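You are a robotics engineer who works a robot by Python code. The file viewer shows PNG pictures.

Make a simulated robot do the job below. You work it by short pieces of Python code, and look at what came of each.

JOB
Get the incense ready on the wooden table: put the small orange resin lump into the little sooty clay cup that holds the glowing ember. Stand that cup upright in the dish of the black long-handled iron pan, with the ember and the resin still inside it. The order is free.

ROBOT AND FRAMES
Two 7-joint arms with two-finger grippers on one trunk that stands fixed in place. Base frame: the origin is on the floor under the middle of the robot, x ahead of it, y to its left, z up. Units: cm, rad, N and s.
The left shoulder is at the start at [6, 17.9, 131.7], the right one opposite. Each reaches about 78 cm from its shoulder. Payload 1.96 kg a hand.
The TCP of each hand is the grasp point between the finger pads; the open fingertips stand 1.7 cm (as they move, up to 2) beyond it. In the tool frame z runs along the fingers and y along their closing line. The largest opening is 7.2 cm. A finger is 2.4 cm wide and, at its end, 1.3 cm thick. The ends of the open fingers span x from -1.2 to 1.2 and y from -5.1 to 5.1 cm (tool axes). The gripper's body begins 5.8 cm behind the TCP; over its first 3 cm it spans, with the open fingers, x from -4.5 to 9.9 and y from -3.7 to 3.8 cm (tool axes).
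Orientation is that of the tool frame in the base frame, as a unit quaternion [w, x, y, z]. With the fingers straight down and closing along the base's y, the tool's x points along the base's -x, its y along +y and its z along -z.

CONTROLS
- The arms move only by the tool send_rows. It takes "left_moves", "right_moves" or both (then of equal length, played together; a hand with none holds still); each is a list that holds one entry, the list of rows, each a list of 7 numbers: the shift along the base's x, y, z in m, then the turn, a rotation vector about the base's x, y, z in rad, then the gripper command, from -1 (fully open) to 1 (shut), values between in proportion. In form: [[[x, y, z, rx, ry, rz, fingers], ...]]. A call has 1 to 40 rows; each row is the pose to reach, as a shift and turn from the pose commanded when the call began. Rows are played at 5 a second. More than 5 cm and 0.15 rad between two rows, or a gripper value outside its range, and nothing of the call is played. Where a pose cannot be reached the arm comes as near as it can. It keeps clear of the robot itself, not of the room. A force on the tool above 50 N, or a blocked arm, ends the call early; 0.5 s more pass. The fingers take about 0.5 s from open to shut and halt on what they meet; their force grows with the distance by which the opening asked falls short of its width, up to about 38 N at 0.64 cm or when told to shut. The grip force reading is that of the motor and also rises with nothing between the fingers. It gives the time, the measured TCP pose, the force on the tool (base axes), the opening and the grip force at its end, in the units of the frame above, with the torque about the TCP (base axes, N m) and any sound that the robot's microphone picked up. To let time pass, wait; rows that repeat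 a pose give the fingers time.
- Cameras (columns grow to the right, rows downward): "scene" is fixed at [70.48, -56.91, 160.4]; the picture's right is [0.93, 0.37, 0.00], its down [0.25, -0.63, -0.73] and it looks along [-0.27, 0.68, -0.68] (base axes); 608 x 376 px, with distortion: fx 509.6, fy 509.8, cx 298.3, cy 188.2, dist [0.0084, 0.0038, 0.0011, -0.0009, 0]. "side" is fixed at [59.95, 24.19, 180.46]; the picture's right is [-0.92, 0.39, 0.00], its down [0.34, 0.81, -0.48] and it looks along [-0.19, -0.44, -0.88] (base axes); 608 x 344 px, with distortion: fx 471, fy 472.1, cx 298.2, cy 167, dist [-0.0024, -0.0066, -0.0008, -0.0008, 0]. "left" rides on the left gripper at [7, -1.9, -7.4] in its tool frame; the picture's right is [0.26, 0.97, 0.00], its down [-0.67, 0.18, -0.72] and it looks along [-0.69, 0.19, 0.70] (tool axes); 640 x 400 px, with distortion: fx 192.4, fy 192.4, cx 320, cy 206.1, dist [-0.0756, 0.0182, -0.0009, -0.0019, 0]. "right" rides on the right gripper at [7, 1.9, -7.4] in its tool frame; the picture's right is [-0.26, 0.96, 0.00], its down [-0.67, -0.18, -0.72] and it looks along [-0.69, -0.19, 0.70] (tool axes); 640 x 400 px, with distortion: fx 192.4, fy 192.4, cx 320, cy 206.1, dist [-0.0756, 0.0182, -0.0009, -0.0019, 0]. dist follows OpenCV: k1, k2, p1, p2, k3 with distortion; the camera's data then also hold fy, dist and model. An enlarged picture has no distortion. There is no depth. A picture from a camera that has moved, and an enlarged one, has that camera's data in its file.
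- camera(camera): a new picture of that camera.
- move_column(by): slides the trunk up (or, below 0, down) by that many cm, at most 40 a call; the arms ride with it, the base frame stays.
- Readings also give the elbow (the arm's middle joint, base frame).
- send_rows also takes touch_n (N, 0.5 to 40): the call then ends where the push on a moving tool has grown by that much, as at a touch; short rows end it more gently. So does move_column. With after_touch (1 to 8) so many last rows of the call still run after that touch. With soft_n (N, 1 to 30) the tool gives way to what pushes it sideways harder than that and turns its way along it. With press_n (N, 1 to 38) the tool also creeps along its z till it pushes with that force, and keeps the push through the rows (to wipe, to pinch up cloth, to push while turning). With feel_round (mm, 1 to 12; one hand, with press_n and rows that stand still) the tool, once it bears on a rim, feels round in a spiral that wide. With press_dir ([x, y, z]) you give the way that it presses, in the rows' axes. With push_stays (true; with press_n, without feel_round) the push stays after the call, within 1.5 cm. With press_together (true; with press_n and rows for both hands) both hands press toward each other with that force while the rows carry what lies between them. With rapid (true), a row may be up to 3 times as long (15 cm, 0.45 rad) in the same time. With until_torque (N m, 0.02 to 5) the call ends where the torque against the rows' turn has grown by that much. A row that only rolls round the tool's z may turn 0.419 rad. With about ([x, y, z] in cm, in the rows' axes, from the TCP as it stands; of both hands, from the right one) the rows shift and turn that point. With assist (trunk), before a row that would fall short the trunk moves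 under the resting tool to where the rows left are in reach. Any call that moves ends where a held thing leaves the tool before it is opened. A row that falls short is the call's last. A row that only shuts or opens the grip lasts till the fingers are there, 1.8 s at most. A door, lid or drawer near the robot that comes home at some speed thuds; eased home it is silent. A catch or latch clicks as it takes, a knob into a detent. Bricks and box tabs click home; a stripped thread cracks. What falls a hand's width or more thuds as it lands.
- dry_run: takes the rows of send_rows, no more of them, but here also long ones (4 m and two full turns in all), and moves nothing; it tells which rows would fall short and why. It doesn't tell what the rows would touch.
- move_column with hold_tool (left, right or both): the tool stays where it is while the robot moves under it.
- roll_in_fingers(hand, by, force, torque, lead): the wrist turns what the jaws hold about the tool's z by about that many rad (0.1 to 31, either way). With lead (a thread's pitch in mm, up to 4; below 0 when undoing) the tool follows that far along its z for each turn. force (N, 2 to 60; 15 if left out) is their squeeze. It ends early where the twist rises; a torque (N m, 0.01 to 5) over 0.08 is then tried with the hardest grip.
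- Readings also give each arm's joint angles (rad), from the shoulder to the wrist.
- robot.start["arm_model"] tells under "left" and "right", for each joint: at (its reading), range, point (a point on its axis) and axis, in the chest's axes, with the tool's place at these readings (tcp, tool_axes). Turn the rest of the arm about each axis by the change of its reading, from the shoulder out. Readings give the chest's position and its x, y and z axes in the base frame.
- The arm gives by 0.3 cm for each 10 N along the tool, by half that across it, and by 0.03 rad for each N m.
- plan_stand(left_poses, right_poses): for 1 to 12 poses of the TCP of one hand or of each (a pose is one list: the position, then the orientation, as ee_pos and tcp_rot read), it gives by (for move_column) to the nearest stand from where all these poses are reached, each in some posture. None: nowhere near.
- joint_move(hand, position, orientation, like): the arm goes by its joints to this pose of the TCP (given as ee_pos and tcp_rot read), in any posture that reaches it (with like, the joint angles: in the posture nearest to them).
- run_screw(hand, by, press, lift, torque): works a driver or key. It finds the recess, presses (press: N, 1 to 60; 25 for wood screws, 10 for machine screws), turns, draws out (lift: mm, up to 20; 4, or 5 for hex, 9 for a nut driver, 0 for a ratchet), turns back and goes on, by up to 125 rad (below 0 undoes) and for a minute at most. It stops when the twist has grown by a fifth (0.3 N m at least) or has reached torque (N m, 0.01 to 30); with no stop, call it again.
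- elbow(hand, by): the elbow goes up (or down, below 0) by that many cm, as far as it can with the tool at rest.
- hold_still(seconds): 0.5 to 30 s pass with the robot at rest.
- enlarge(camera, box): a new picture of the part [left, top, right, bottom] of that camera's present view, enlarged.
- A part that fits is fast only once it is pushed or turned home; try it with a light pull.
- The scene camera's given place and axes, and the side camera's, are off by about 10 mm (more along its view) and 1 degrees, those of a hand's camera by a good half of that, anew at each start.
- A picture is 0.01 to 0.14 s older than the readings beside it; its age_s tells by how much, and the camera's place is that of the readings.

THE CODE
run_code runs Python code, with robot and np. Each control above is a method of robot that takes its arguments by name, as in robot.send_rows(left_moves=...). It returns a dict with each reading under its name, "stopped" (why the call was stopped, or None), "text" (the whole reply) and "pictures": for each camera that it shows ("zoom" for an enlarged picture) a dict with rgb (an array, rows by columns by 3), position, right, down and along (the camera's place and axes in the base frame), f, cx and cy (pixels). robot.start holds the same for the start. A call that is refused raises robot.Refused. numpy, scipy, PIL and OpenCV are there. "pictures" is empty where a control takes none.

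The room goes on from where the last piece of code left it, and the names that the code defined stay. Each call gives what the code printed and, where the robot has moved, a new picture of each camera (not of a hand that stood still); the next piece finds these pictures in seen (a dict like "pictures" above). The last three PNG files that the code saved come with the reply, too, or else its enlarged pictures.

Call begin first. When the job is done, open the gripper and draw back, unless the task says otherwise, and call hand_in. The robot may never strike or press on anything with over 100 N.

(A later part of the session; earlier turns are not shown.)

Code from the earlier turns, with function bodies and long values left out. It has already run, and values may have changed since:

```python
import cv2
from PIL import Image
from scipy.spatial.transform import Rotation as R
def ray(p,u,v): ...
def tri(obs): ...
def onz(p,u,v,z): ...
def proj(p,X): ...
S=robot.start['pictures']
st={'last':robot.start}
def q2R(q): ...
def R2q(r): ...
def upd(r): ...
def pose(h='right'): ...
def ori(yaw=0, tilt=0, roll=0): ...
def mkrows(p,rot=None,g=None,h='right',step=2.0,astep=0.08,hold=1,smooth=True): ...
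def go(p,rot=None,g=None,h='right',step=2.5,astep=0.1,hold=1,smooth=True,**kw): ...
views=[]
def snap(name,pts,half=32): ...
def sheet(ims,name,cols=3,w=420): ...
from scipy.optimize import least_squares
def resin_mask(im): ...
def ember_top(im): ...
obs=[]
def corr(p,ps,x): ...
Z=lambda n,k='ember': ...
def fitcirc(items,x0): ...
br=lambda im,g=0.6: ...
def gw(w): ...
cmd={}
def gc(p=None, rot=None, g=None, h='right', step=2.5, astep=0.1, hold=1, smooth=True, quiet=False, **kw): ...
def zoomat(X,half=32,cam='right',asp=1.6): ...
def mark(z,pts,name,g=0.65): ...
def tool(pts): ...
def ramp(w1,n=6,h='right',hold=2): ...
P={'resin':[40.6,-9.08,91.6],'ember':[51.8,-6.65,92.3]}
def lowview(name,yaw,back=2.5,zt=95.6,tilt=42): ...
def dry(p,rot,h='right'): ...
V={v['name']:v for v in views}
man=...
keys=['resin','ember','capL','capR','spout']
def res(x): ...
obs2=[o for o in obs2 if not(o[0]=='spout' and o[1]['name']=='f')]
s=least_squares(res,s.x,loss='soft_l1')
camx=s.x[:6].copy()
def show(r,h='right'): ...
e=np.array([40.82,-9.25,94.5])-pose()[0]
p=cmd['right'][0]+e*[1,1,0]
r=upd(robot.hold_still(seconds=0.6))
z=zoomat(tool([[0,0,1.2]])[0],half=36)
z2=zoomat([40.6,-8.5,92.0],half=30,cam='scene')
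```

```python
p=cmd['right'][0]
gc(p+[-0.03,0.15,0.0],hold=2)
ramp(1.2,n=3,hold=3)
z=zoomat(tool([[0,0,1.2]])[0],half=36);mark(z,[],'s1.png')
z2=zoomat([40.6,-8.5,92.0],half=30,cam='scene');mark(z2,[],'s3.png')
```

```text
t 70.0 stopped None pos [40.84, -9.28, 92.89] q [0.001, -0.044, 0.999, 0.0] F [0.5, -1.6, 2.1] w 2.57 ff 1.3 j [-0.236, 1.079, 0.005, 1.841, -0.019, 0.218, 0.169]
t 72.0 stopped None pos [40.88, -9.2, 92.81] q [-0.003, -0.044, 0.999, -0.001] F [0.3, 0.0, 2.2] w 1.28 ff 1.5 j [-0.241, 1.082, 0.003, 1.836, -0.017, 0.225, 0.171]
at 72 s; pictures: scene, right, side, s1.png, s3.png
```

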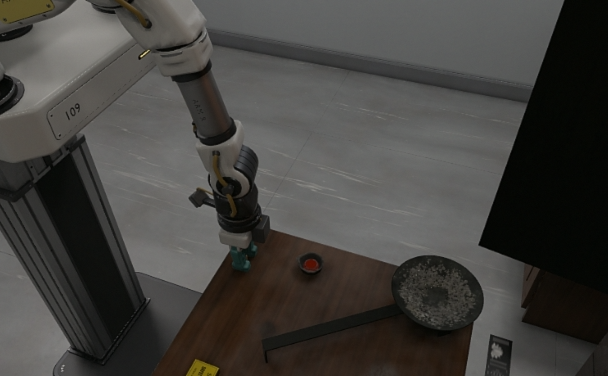

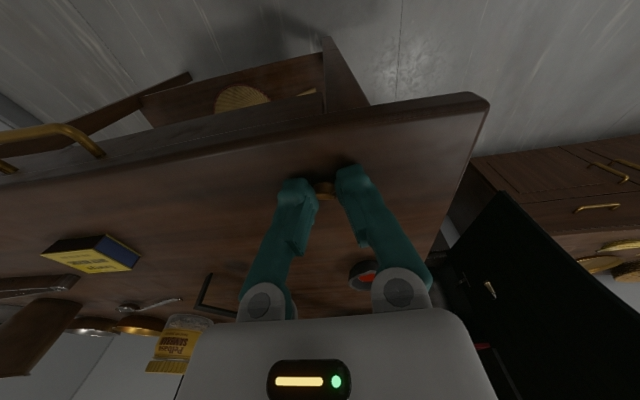

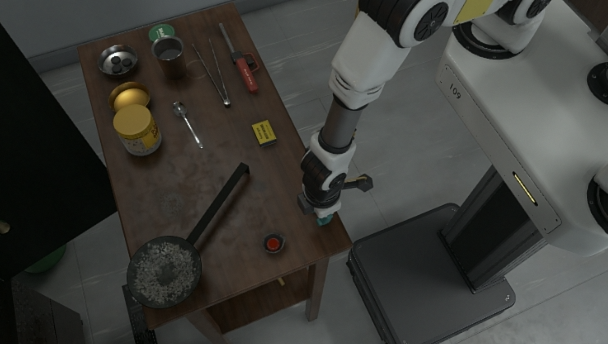

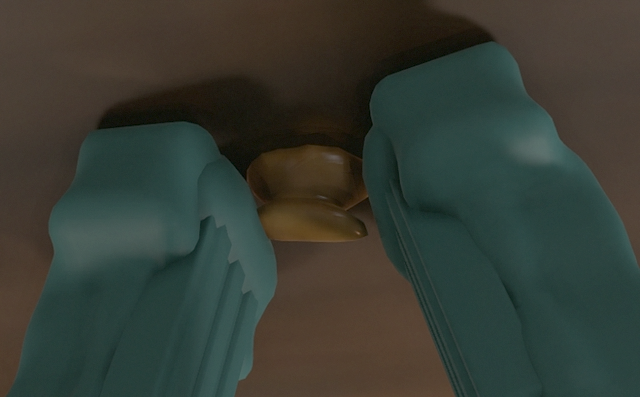

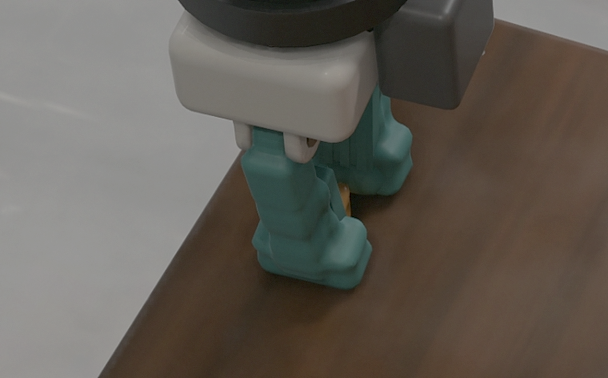

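```python
ramp(0.88,n=1,hold=2)
z=zoomat(tool([[0,0,1.2]])[0],half=36);mark(z,[],'s1.png')
p=cmd['right'][0]
gc(p+[0,0,1.0],step=0.4,hold=2)
z=zoomat(tool([[0,0,1.2]])[0],half=36);mark(z,[],'s2.png')
```

```text
t 74.3 stopped stopped in row 3 (right hand): the held thing left the tool; the commanded pose is now the measured one pos [40.65, -9.33, 92.88] q [0.001, -0.044, 0.999, -0.001] F [-0.3, 0.8, 1.4] w 1.11 ff 5.9 j [-0.246, 1.079, 0.002, 1.843, -0.017, 0.218, 0.175]
t 75.8 stopped stopped in row 6 (right hand): the held thing left the tool; the commanded pose is now the measured one pos [40.8, -9.19, 93.68] q [0.004, -0.044, 0.999, -0.002] F [-0.1, 0.0, -0.9] w 0.81 ff 0.3 j [-0.246, 1.047, 0.0, 1.866, -0.017, 0.22, 0.175]
at 76 s; pictures: scene, right, side, s1.png, s2.png
```

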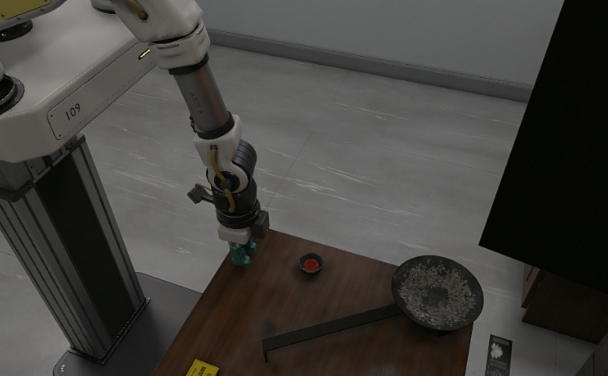

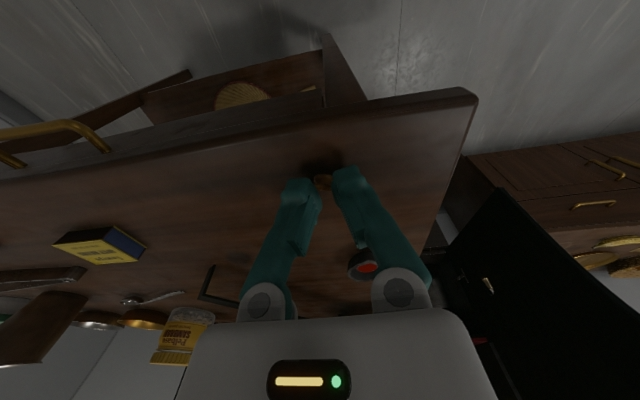

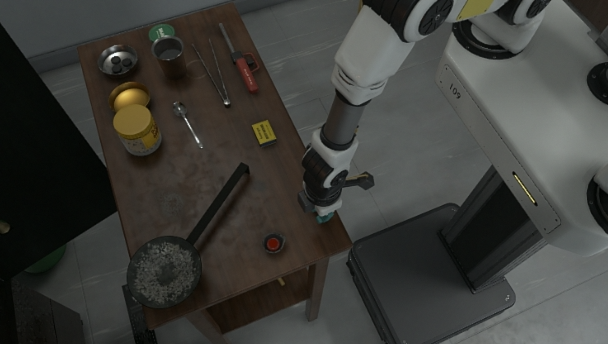

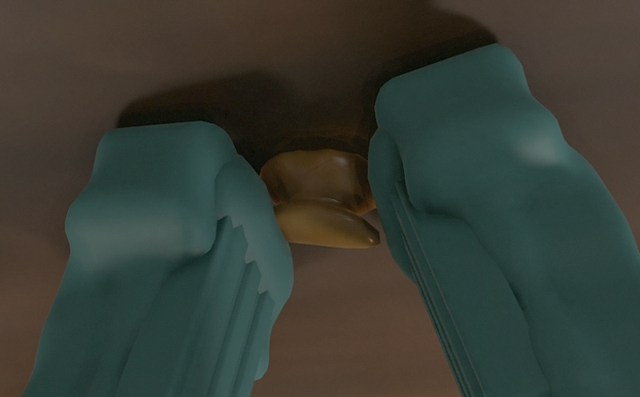

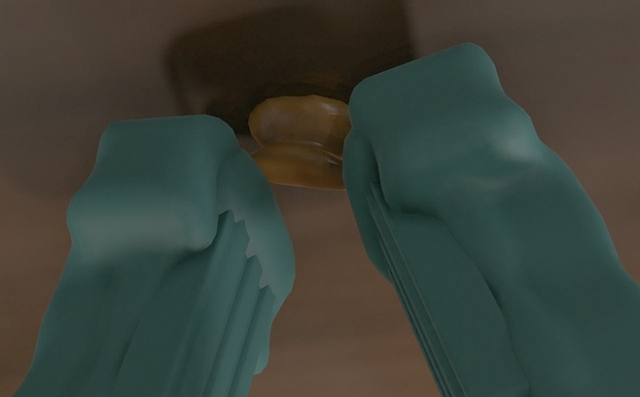

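```python
gc(g=gw(2.4),hold=2)
p=cmd['right'][0]
r=gc([40.78,-9.2,92.4],step=0.1,smooth=False,touch_n=2.0)
r=upd(robot.hold_still(seconds=0.6));show(r)
z=zoomat(tool([[0,0,1.2]])[0],half=30)
mark(z,np.vstack([tool([[x,0,1.1] for x in(-1.2,0,1.2)]),tool([[0,y,1.1] for y in(-1.2,1.2)])]),'s1.png')
z2=zoomat([40.6,-8.5,92.0],half=30,cam='scene');mark(z2,[],'s3.png')
```

```text
t 77.0 stopped None pos [40.8, -9.17, 93.71] q [0.002, -0.044, 0.999, -0.001] F [0.2, -0.8, -0.1] w 2.41 ff 0.0 j [-0.248, 1.047, 0.0, 1.866, -0.017, 0.223, 0.175]
t 80.0 stopped stopped in row 12 (right hand): the force on the tool changed by as much as was asked; the commanded pose now lies on the row's line, as far along as the tool got pos [40.81, -9.08, 92.87] q [0.002, -0.044, 0.999, -0.001] F [-0.4, -0.7, 0.2] w 2.41 ff 0.0 j [-0.246, 1.077, 0.0, 1.847, -0.017, 0.211, 0.173]
t 80.5 stopped None pos [40.8, -9.07, 92.87] q [0.002, -0.044, 0.999, -0.001] F [-1.2, 0.4, -0.7] w 2.41 ff 0.0 j [-0.246, 1.077, 0.0, 1.847, -0.017, 0.211, 0.175]
at 81 s; pictures: scene, right, side, s1.png, s3.png
```

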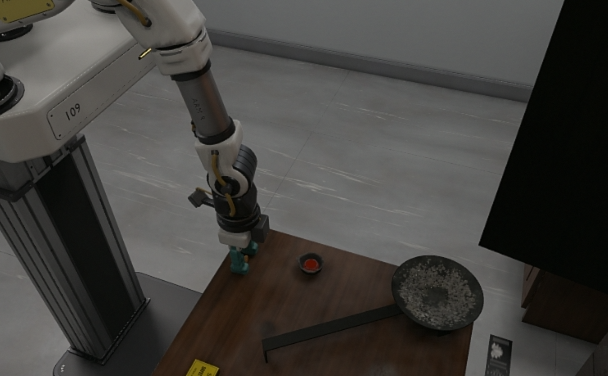

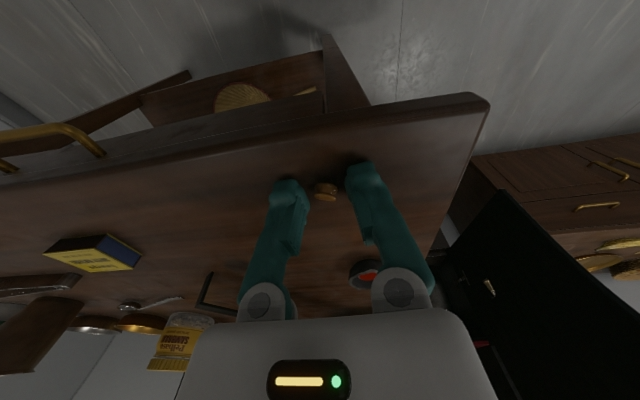

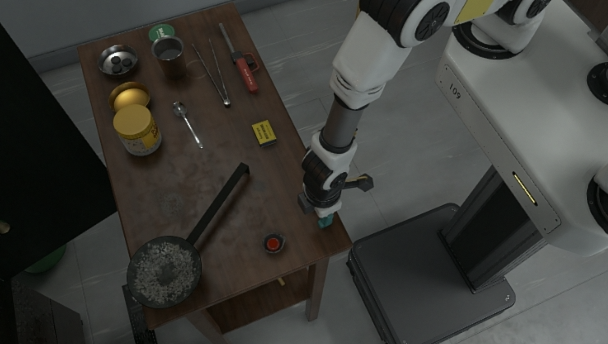

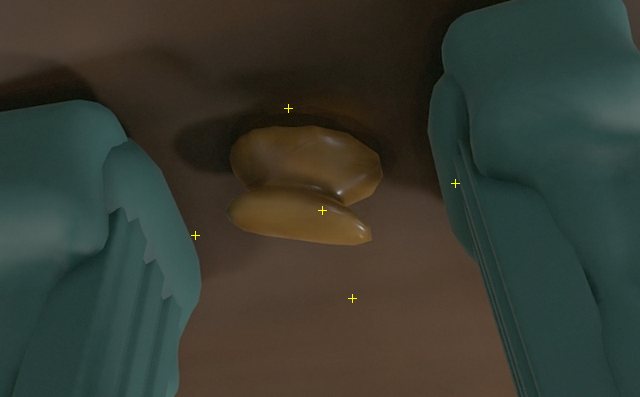

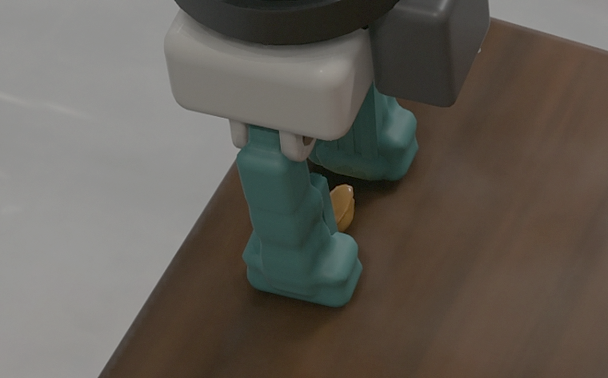

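```python
p=cmd['right'][0]
gc(p+[0.05,-0.12,0.15],ori(yaw=-7),hold=1)
gc(cmd['right'][0]+[0,0,-0.13],hold=1)
ramp(1.22,n=2,hold=2)
ims=[]
z=zoomat(tool([[0,0,1.2]])[0],half=30);ims.append(br(z['rgb']))
for dz in (0.25,0.4):
    r=gc(cmd['right'][0]+[0,0,dz],hold=1)
    z=zoomat(tool([[0,0,1.2]])[0],half=30);ims.append(br(z['rgb']))
r=upd(robot.hold_still(seconds=2));show(r)
z=zoomat(tool([[0,0,1.2]])[0],half=30);ims.append(br(z['rgb']))
sheet(ims,'s1.png',cols=2,w=640)
```

```text
t 81.9 stopped None pos [40.67, -9.23, 93.16] q [-0.002, 0.062, 0.998, 0.001] F [0.3, -0.2, -0.2] w 2.41 ff 0.1 j [-0.257, 1.07, -0.017, 1.848, 0.08, 0.223, 0.293]
t 82.4 stopped None pos [40.77, -9.37, 92.99] q [-0.002, 0.061, 0.998, 0.001] F [0.7, 0.3, -0.2] w 2.41 ff 0.1 j [-0.255, 1.077, -0.017, 1.843, 0.079, 0.223, 0.291]
t 84.0 stopped None pos [40.73, -9.23, 92.94] q [0.001, 0.061, 0.998, 0.001] F [0.3, -0.5, 0.3] w 1.15 ff 0.2 j [-0.257, 1.077, -0.016, 1.847, 0.08, 0.215, 0.293]
t 84.5 stopped None pos [40.71, -9.22, 93.26] q [0.002, 0.061, 0.998, 0.001] F [0.1, 0.1, 0.0] w 1.15 ff 0.1 j [-0.257, 1.068, -0.016, 1.852, 0.08, 0.216, 0.293]
t 85.2 stopped None pos [40.67, -9.27, 93.51] q [0.002, 0.062, 0.998, 0.001] F [-0.1, 1.1, 0.8] w 1.15 ff 0.1 j [-0.255, 1.056, -0.016, 1.862, 0.079, 0.218, 0.291]
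t 87.2 stopped None pos [40.69, -9.26, 93.54] q [0.001, 0.061, 0.998, 0.001] F [-0.2, -0.3, 0.5] w 1.15 ff 0.0 j [-0.255, 1.054, -0.017, 1.862, 0.08, 0.22, 0.291]
at 87 s; pictures: scene, right, side, s1.png
```

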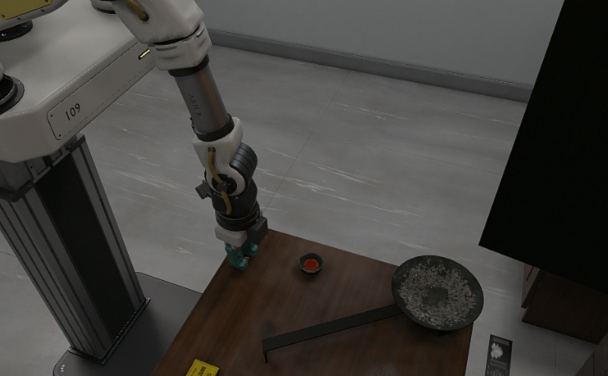

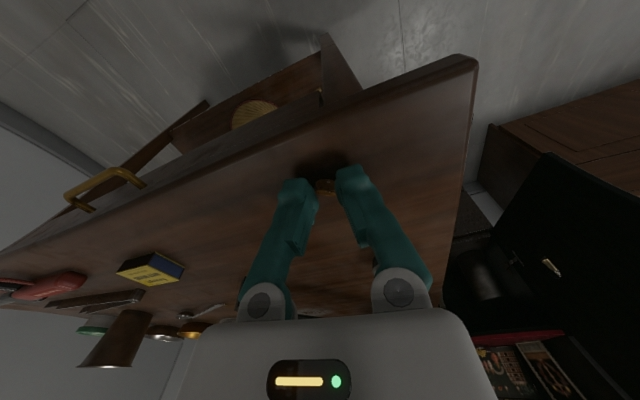

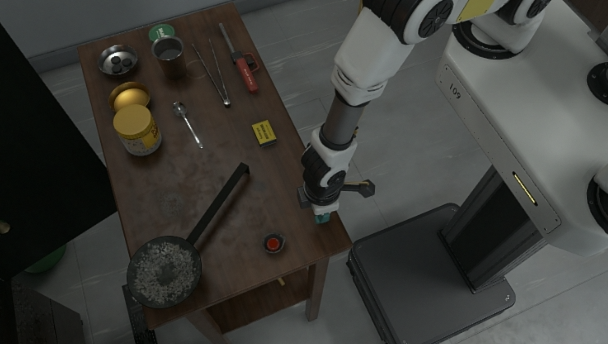

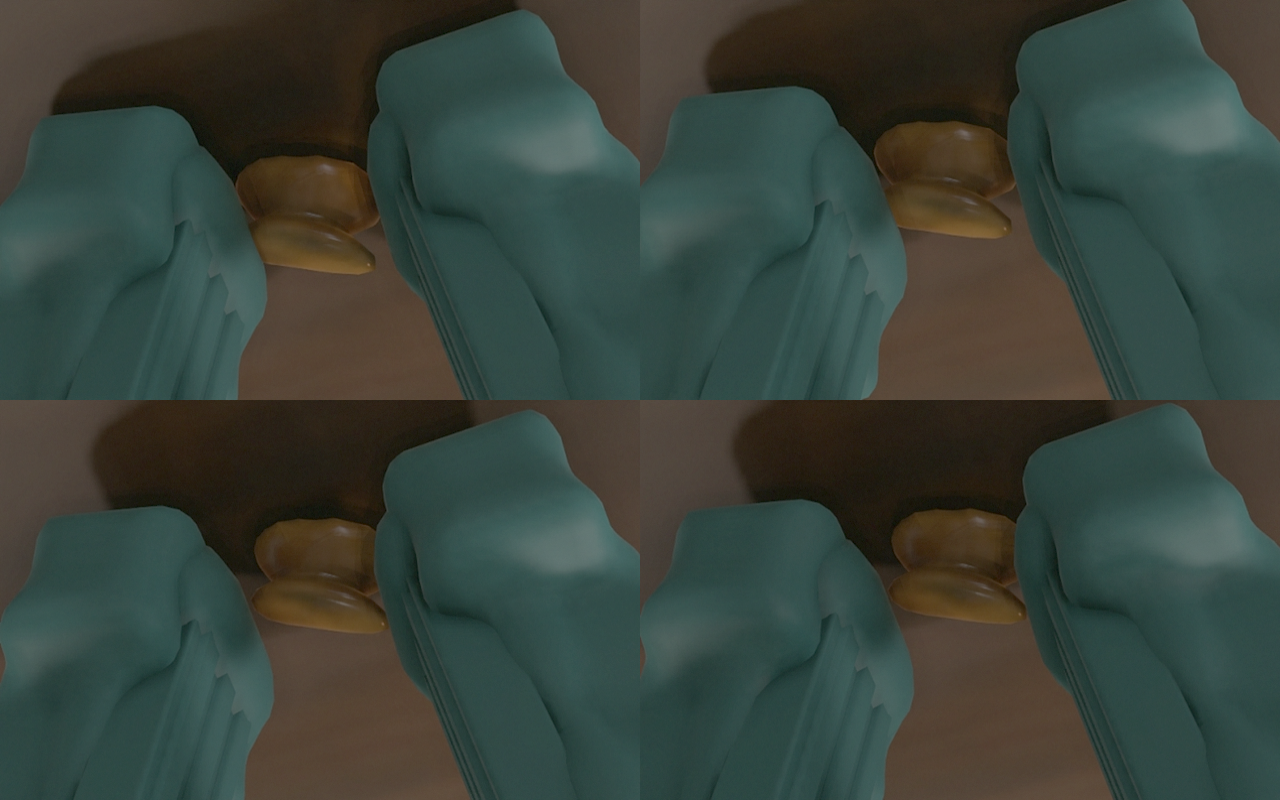

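```python
gc(g=gw(2.6),hold=2)
gc([40.7,-9.3,99])
camS=np.array(S['side']['position']);pt=np.array([50,14,146.]);zt=(camS-pt)/np.linalg.norm(camS-pt)
yt=np.cross(zt,[1,0,0]);yt/=np.linalg.norm(yt);yt*=np.sign(yt[1]);xt=np.cross(yt,zt)
RL=R.from_matrix(np.stack([xt,yt,zt],1));print(RL.as_matrix())
cmd['left']=pose('left')
dry(pt,RL,'left')
```

```text
t 88.4 stopped None pos [40.69, -9.23, 93.56] q [0.001, 0.062, 0.998, 0.001] F [0.0, 0.5, 0.1] w 2.57 ff 0.1 j [-0.257, 1.054, -0.017, 1.861, 0.08, 0.222, 0.293]
t 89.7 stopped None pos [40.68, -9.34, 99.04] q [0.001, 0.061, 0.998, 0.001] F [-0.4, -0.9, -1.0] w 2.57 ff 0.1 j [-0.265, 0.866, -0.026, 1.97, 0.079, 0.302, 0.297]
[[ 0.96  0.    0.27]
 [-0.08  0.96  0.27]
 [-0.26 -0.28  0.92]]
DRY left hand would fall short: row 11, 12, 13, 14, 15, 16, 17, 18, 19, 20, 21, 22, 23, 24, 25, 26, 27, 28, 29, 30, 31, 32, 33, 34, 35, 36 (row 11: joint 4 at its end (1 is at the shoulder); short by 0.8 cm and 0.087 rad; another posture of the arm reaches the last pose; with assist the robot looks for a place from which the rows are in reach)
at 90 s; pictures: scene, right, side
```

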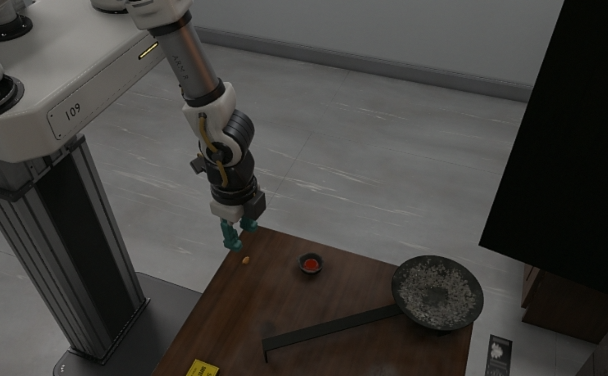

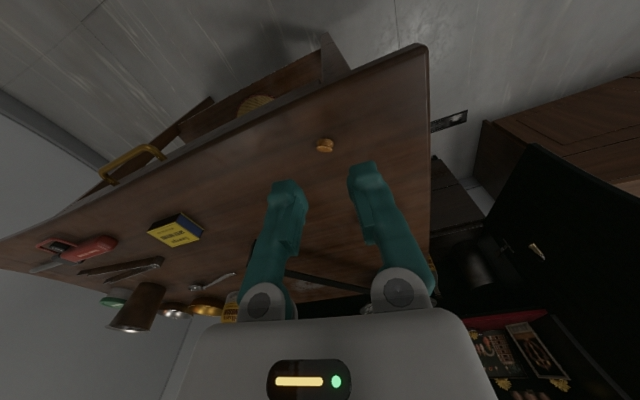

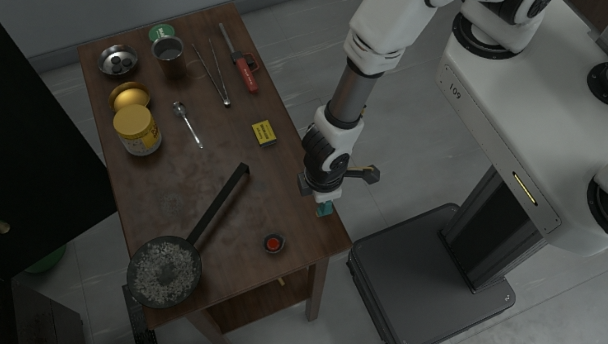

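```python
t=dry([56,24,128],ori(yaw=0,tilt=85),'left')
if 'every row' in t:
    gc([56,24,128],ori(yaw=0,tilt=85),h='left',step=4,astep=0.14,g=gw(1.3))
    pt=np.array([54,14,146.]);zt=(camS-pt)/np.linalg.norm(camS-pt)
    yt=np.cross(zt,[1,0,0]);yt/=np.linalg.norm(yt);yt*=np.sign(yt[1]);xt=np.cross(yt,zt)
    RL=R.from_matrix(np.stack([xt,yt,zt],1))
    t=dry(pt,RL,'left')
    if 'every row' in t:
        gc(pt,RL,h='left',step=4,astep=0.14)
        z2=zoomat(pose('left')[0],half=32,cam='side')
        Image.fromarray(cv2.resize(br(z2['rgb'],0.6),None,fx=2,fy=2,interpolation=cv2.INTER_CUBIC)).save('s1.png')
        print(2*z2['f']/np.linalg.norm(pose('left')[0]-z2['position']))
```

```text
DRY every row is in reach
t 95.2 stopped None pos [55.93, 24.02, 127.77] q [0.676, 0.0, 0.737, 0.0] F [0.4, 0.9, 0.1] w 1.28 ff 0.1 j [1.086, 0.642, 0.96, 2.248, -0.204, -0.901, -0.41]
DRY every row is in reach
t 99.1 stopped None pos [54.01, 14.14, 145.83] q [0.986, -0.144, 0.082, -0.009] F [-0.8, 0.3, -0.5] w 1.28 ff 0.1 j [0.607, 1.312, 1.239, 1.599, -0.972, -2.002, -0.757]
139.2591796978159
at 99 s; pictures: scene, left, side, s1.png
```

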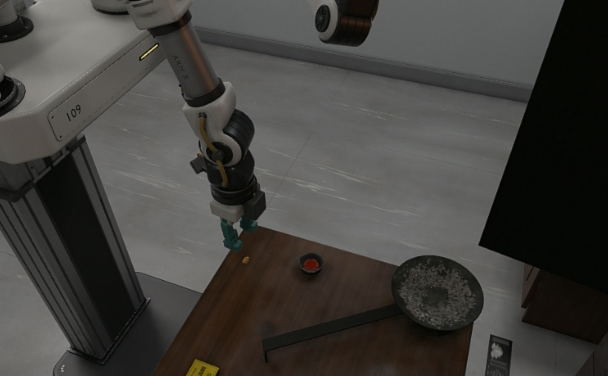

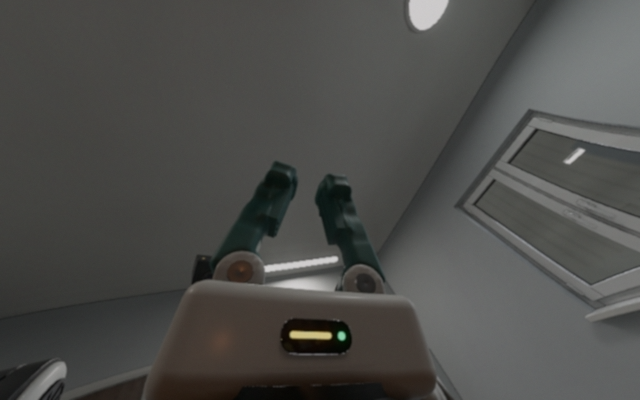

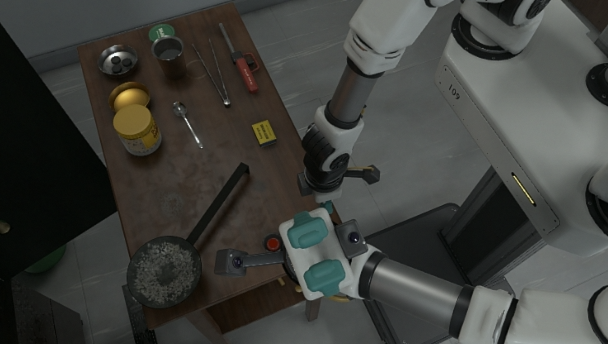

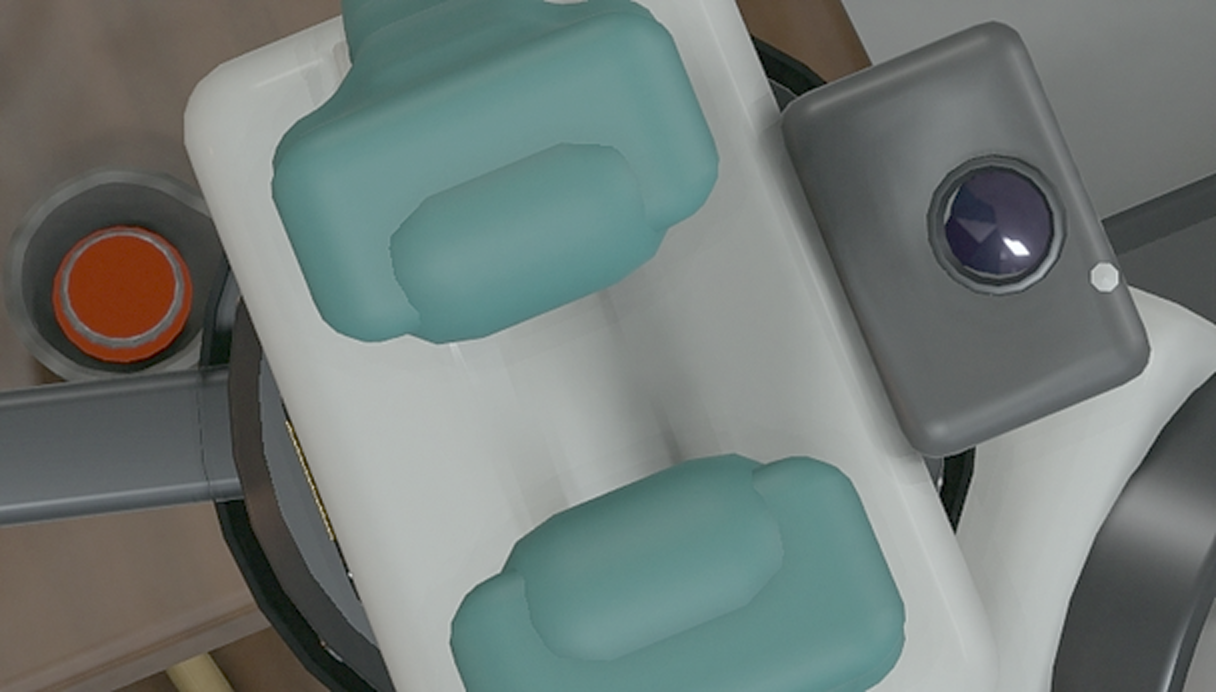

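```python
t=dry([56,24,128],ori(yaw=0,tilt=85),'left')
gc([56,24,128],ori(yaw=0,tilt=85),h='left',step=4,astep=0.14)
t=dry([38,33,122],ori(),'left')
if 'every row' in t: gc([38,33,122],ori(),h='left',step=4,astep=0.14)
P={'resin':[40.8,-9.2,91.4]}
gc([47.5,-11,96.5],ori(yaw=-7),g=gw(3.0),hold=2);snap('k',P,half=24)
gc([40.7,-9.2,96.0],ori(yaw=-20),hold=2);snap('l',P,half=20)
gc([40.7,-9.2,96.0],ori(yaw=70),hold=2);snap('m',P,half=20)
V={v['name']:v for v in views}
ims=[br(V[n]['z']['resin']['rgb'])[:390] for n in 'klm']
Image.fromarray(np.vstack([np.hstack(ims[:2]),np.hstack([ims[2],ims[2]*0])])).save('s1.png')
```

```text
DRY every row is in reach
t 103.7 stopped None pos [55.98, 24.07, 127.95] q [0.677, 0.001, 0.736, 0.001] F [0.6, -1.0, -0.4] w 1.28 ff 0.2 j [1.353, 1.077, 1.304, 2.25, -0.117, -0.836, -0.967]
DRY every row is in reach
t 107.2 stopped None pos [38.15, 32.9, 121.95] q [0.0, 0.0, 1.0, 0.003] F [0.0, -1.2, -0.2] w 1.28 ff 0.0 j [1.023, 0.234, 0.634, 2.056, -0.18, 0.901, -0.291]
t 108.7 stopped None pos [47.43, -10.81, 96.39] q [0.0, 0.061, 0.998, 0.001] F [-0.1, -0.1, 0.4] w 2.96 ff 0.0 j [-0.187, 1.061, -0.028, 1.635, 0.061, 0.443, 0.241]
t 110.2 stopped None pos [40.56, -9.22, 95.98] q [0.002, 0.173, 0.985, 0.0] F [-0.2, 1.3, -0.6] w 2.96 ff 0.1 j [-0.298, 0.97, -0.056, 1.918, 0.175, 0.253, 0.443]
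t 115.5 stopped None pos [40.53, -9.13, 96.09] q [0.0, -0.572, 0.82, 0.0] F [-0.5, 0.1, -0.4] w 2.96 ff 0.0 j [-0.084, 0.977, 0.168, 1.92, -0.51, 0.283, -0.546]
at 116 s; pictures: scene, right, left, side, s1.png
```

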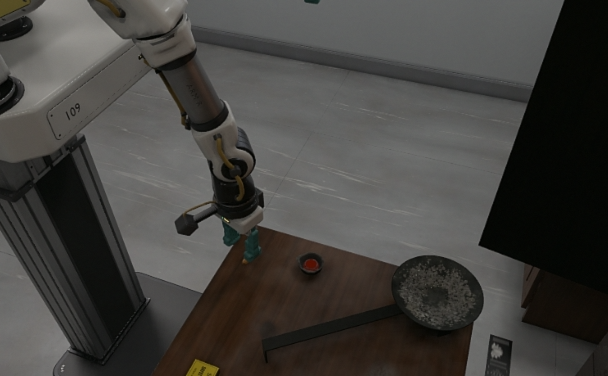

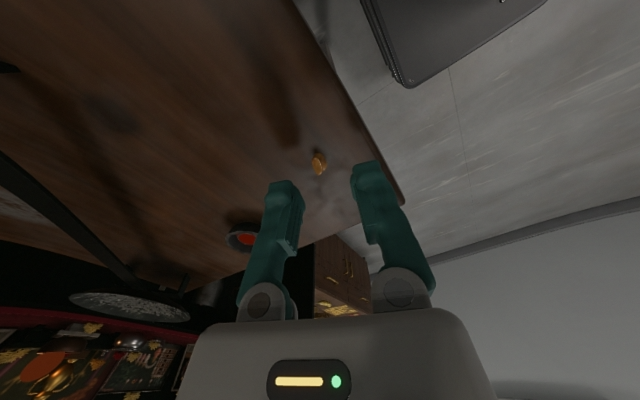

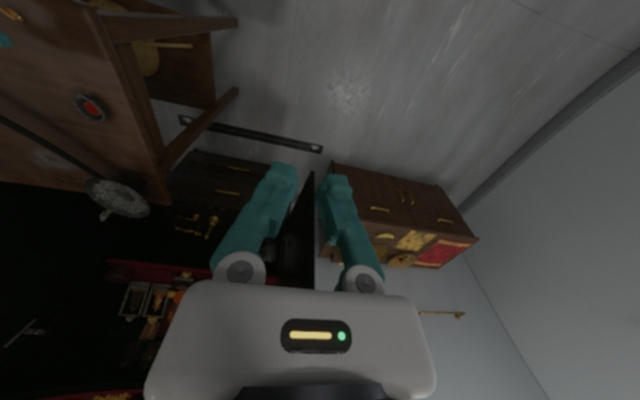

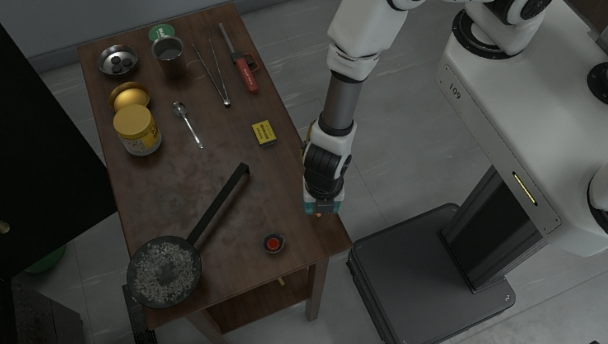

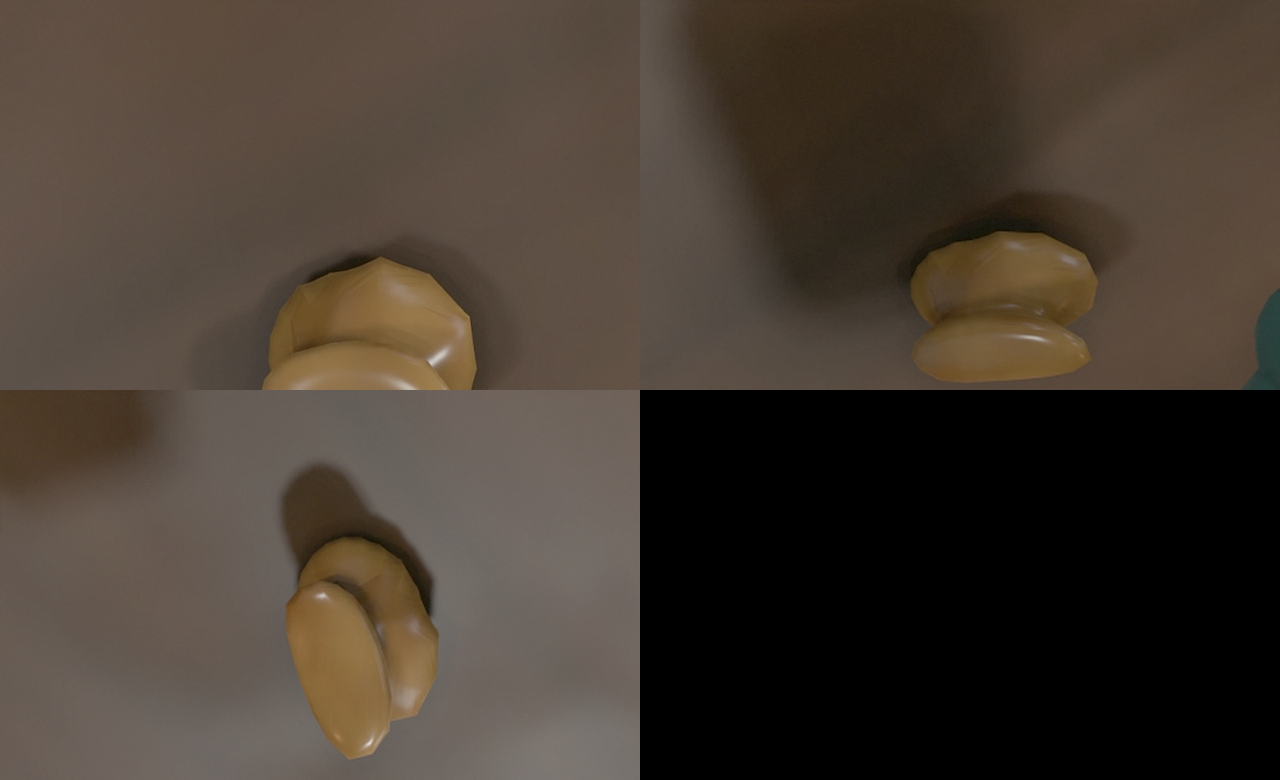

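```python
man={'capL':[('l',273,357),('m',318,195)],'capR':[('l',451,357),('m',357,366)],'baseL':[('l',272,285),('m',345,152)],'baseR':[('l',457,283),('m',405,325)]}
Q={k:tri([(Z(n,'resin'),u,v) for n,u,v in o]) for k,o in man.items()}
for k in Q: print(k,Q[k])
for a_,b_ in(('capL','capR'),('baseL','baseR')):
    d=Q[b_][0]-Q[a_][0];print(np.degrees(np.arctan2(d[1],d[0])),np.linalg.norm(d))
ctr=np.mean([Q[k][0] for k in Q],0);print(ctr)
def settle(p,n=2,tol=0.06):
    for i in range(n):
        e=np.array(p)-pose()[0]
        if np.linalg.norm(e)<tol: break
        gc(cmd['right'][0]+e,hold=1,quiet=True)
    show(st['last'])
gc([ctr[0],ctr[1],93.6],ori(yaw=68),g=gw(2.2),hold=1)
settle([ctr[0],ctr[1],93.5],n=1)
p=cmd['right'][0]
r=gc([p[0],p[1],92.4],step=0.1,smooth=False,touch_n=2.0)
z=zoomat(tool([[0,0,1.2]])[0],half=30)
mark(z,np.vstack([tool([[x,0,1.1] for x in(-1.2,0,1.2)]),tool([[0,y,1.1] for y in(-1.1,1.1)])]),'s1.png')
z2=zoomat([40.6,-8.5,92.0],half=30,cam='side');mark(z2,[],'s3.png')
```

```text
capL (array([ 40.7 , -10.08,  91.93]), [0.08, 0.08])
capR (array([41.22, -8.91, 92.24]), [0.1, 0.1])
baseL (array([40.54, -9.97, 91.32]), [0.06, 0.06])
baseR (array([40.96, -8.7 , 91.76]), [0.14, 0.14])
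65.77739477690082 1.3198111401423465
71.48381828498724 1.406199627252155
[40.86 -9.42 91.81]
t 116.5 stopped None pos [40.72, -9.47, 93.75] q [0.0, -0.559, 0.829, 0.0] F [0.4, 0.2, -0.1] w 2.15 ff 0.0 j [-0.099, 1.059, 0.14, 1.864, -0.506, 0.25, -0.525]
t 117.2 stopped None pos [40.88, -9.39, 93.36] q [0.0, -0.559, 0.829, 0.0] F [0.0, 0.9, 0.3] w 2.15 ff 0.1 j [-0.101, 1.073, 0.14, 1.848, -0.506, 0.251, -0.525]
t 119.4 stopped stopped in row 8 (right hand): the force on the tool changed by as much as was asked; the commanded pose now lies on the row's line, as far along as the tool got pos [40.92, -9.39, 92.79] q [0.0, -0.559, 0.829, 0.0] F [-0.1, 0.4, -0.7] w 2.15 ff 0.0 j [-0.105, 1.087, 0.134, 1.84, -0.508, 0.244, -0.524]
at 119 s; pictures: scene, right, side, s1.png, s3.png
```

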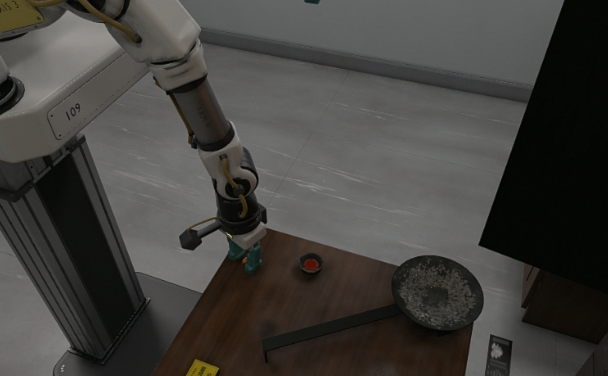

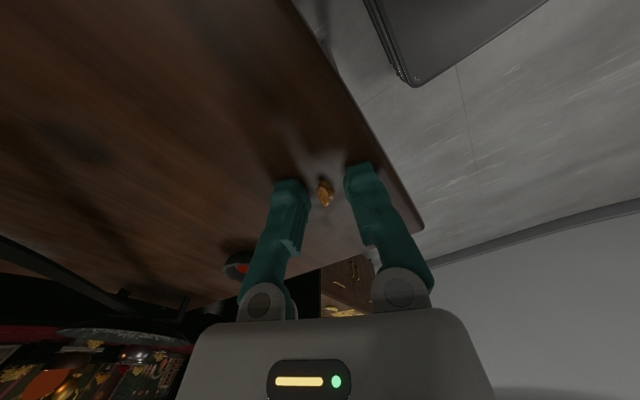

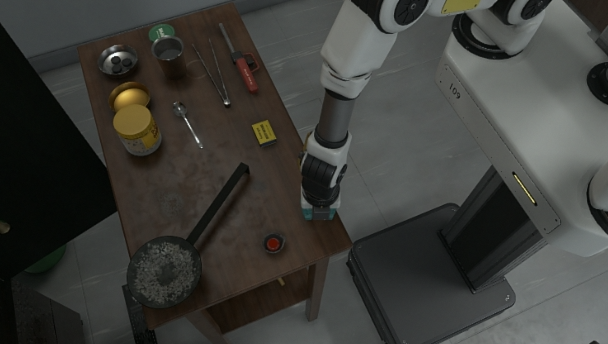

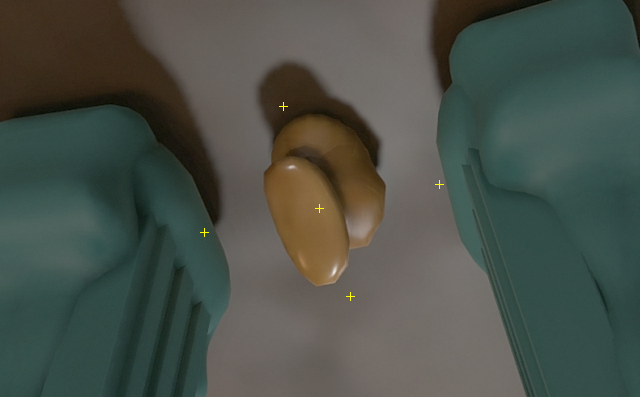

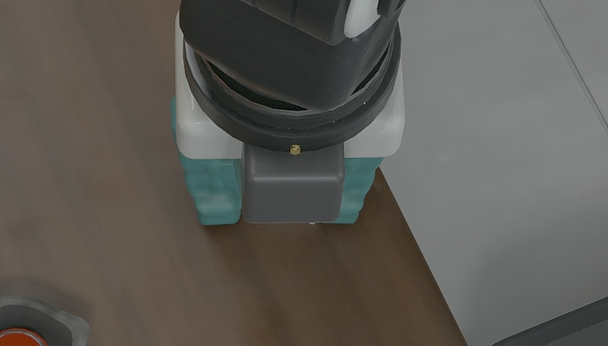

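```python
ramp(0.5,n=3,hold=2)
r=upd(robot.hold_still(seconds=1));show(r)
z=zoomat(tool([[0,0,1.2]])[0],half=30);mark(z,[],'s1.png')
```

```text
t 121.4 stopped None pos [40.83, -9.47, 93.17] q [0.003, -0.559, 0.829, -0.001] F [0.0, -0.2, 8.5] w 0.73 ff 21.4 j [-0.103, 1.08, 0.136, 1.845, -0.508, 0.243, -0.525]
t 122.4 stopped None pos [40.84, -9.48, 93.17] q [0.003, -0.559, 0.829, -0.001] F [-0.6, 0.6, 9.0] w 0.73 ff 21.4 j [-0.103, 1.08, 0.136, 1.845, -0.508, 0.243, -0.525]
at 122 s; pictures: scene, right, side, s1.png
```

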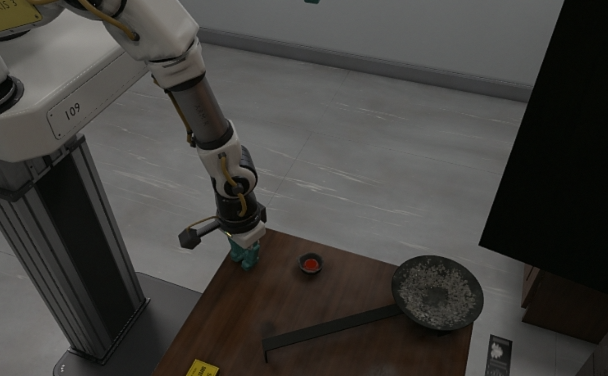

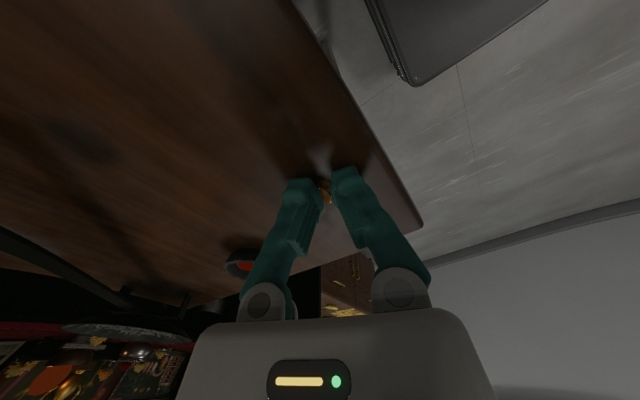

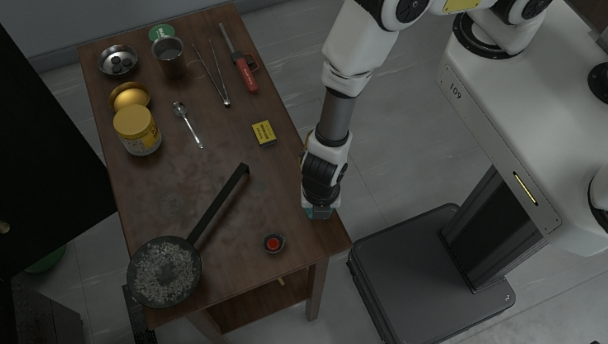

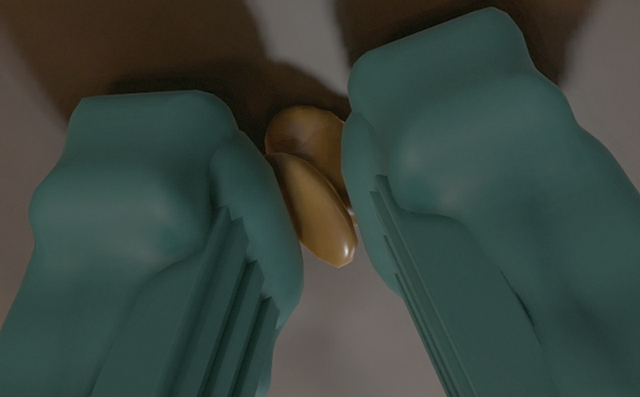

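```python
ramp(1.8,n=3,hold=1)
z=zoomat(tool([[0,0,1.2]])[0],half=30);ims=[br(z['rgb'])]
for w in (1.1,1.0,0.92,0.85):
    r=ramp(w,n=1,hold=1)
    if r['right_finger_force']>0.8: break
    if w!=0.85: ramp(1.6,n=1,hold=1)
z=zoomat(tool([[0,0,1.2]])[0],half=30);ims.append(br(z['rgb']))
sheet(ims,'s1.png',cols=2,w=640)
```

```text
t 124.5 stopped None pos [41.03, -9.54, 93.19] q [0.002, -0.559, 0.829, -0.002] F [-0.4, 0.5, 0.1] w 1.76 ff 0.0 j [-0.11, 1.073, 0.131, 1.85, -0.508, 0.241, -0.52]
t 125.5 stopped None pos [40.8, -9.53, 93.27] q [0.002, -0.559, 0.829, -0.002] F [0.1, 0.1, 0.3] w 1.1 ff 0.1 j [-0.11, 1.072, 0.129, 1.854, -0.508, 0.241, -0.518]
t 126.3 stopped None pos [40.81, -9.5, 93.3] q [0.001, -0.558, 0.83, -0.002] F [0.1, 0.6, -0.2] w 1.57 ff 0.0 j [-0.112, 1.072, 0.131, 1.854, -0.508, 0.243, -0.518]
t 127.3 stopped None pos [40.99, -9.37, 93.11] q [0.0, -0.558, 0.83, -0.002] F [0.2, -0.5, -0.5] w 0.97 ff 0.0 j [-0.11, 1.075, 0.133, 1.848, -0.508, 0.248, -0.52]
t 128.1 stopped None pos [41.01, -9.36, 93.13] q [0.0, -0.559, 0.829, 0.002] F [-0.1, 0.2, -0.2] w 1.57 ff 0.0 j [-0.094, 1.075, 0.143, 1.847, -0.506, 0.253, -0.531]
t 129.3 stopped None pos [40.96, -9.49, 93.24] q [0.003, -0.558, 0.83, 0.001] F [0.5, 0.2, 0.0] w 0.96 ff 0.0 j [-0.096, 1.073, 0.138, 1.854, -0.508, 0.241, -0.529]
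t 130.1 stopped None pos [40.97, -9.46, 93.26] q [0.003, -0.558, 0.83, 0.001] F [-0.2, 0.4, 0.7] w 1.53 ff 0.0 j [-0.096, 1.073, 0.14, 1.852, -0.508, 0.243, -0.529]
t 131.1 stopped None pos [41.1, -9.46, 93.4] q [0.003, -0.559, 0.829, 0.0] F [0.0, -0.4, -0.8] w 0.91 ff 0.1 j [-0.098, 1.073, 0.14, 1.852, -0.508, 0.246, -0.529]
at 131 s; pictures: scene, side, s1.png
```

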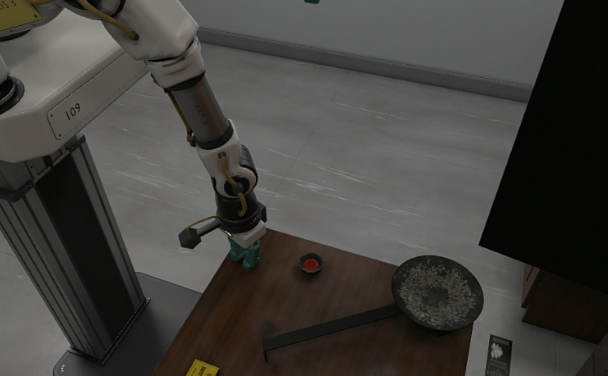

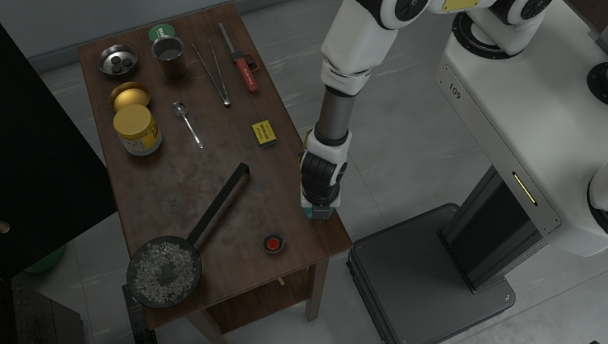

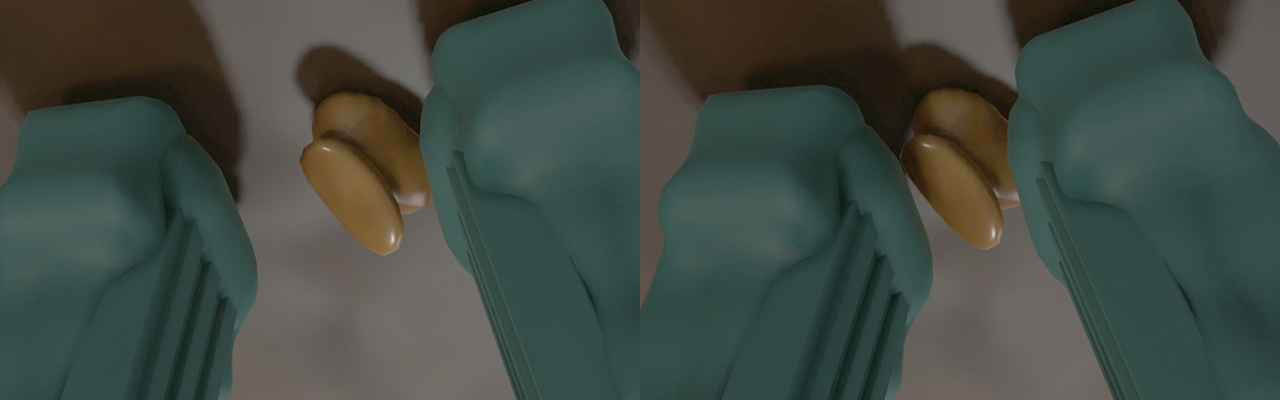

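```python
ramp(1.9,n=1,hold=1)
cmd['right']=pose()
p=cmd['right'][0]
gc(p+[-0.25,0.05,0.1],ori(yaw=76),hold=1)
p=cmd['right'][0]
r=gc([p[0],p[1],92.3],step=0.1,smooth=False,touch_n=2.0)
z=zoomat(tool([[0,0,1.2]])[0],half=30);ims=[br(z['rgb'])]
for w in (1.1,1.0,0.92,0.85,0.78):
    r=ramp(w,n=1,hold=1)
    if r['right_finger_force']>1.0: break
    if w!=0.78: ramp(1.5,n=1,hold=1)
z=zoomat(tool([[0,0,1.2]])[0],half=30);ims.append(br(z['rgb']))
sheet(ims,'s1.png',cols=2,w=640)
```

```text
t 131.9 stopped None pos [40.93, -9.45, 93.27] q [0.002, -0.559, 0.829, 0.001] F [-0.1, -0.4, -0.2] w 1.91 ff 0.1 j [-0.098, 1.077, 0.14, 1.848, -0.508, 0.246, -0.527]
t 133.0 stopped None pos [40.67, -9.28, 92.93] q [0.001, -0.616, 0.788, 0.001] F [-0.1, -0.8, -0.1] w 1.91 ff 0.0 j [-0.089, 1.086, 0.154, 1.85, -0.569, 0.248, -0.613]
t 134.2 stopped stopped in row 4 (right hand): the force on the tool changed by as much as was asked; the commanded pose now lies on the row's line, as far along as the tool got pos [40.68, -9.36, 92.98] q [0.001, -0.615, 0.788, 0.001] F [-0.7, -0.3, -0.3] w 1.91 ff 0.0 j [-0.091, 1.089, 0.154, 1.847, -0.567, 0.248, -0.611]
t 135.1 stopped None pos [40.49, -9.38, 92.86] q [0.0, -0.615, 0.788, 0.002] F [0.0, 0.1, -0.1] w 1.13 ff 0.1 j [-0.093, 1.089, 0.152, 1.848, -0.567, 0.246, -0.609]
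t 135.8 stopped None pos [40.5, -9.35, 92.89] q [-0.001, -0.615, 0.788, 0.002] F [0.1, 0.2, 0.3] w 1.52 ff 0.0 j [-0.093, 1.089, 0.152, 1.847, -0.567, 0.25, -0.609]
t 137.1 stopped None pos [40.66, -9.28, 92.82] q [-0.002, -0.616, 0.788, 0.001] F [-0.1, 0.6, -0.8] w 1.04 ff 0.4 j [-0.089, 1.089, 0.155, 1.845, -0.567, 0.255, -0.613]
t 137.8 stopped None pos [40.61, -9.25, 92.81] q [-0.001, -0.616, 0.788, 0.001] F [0.5, 0.5, 0.4] w 1.53 ff 0.1 j [-0.094, 1.087, 0.152, 1.85, -0.567, 0.248, -0.609]
t 138.8 stopped None pos [40.52, -9.1, 92.81] q [-0.002, -0.616, 0.788, 0.001] F [0.3, 0.3, 0.7] w 1.03 ff 2.4 j [-0.094, 1.089, 0.152, 1.847, -0.567, 0.253, -0.609]
at 139 s; pictures: scene, right, side, s1.png
```

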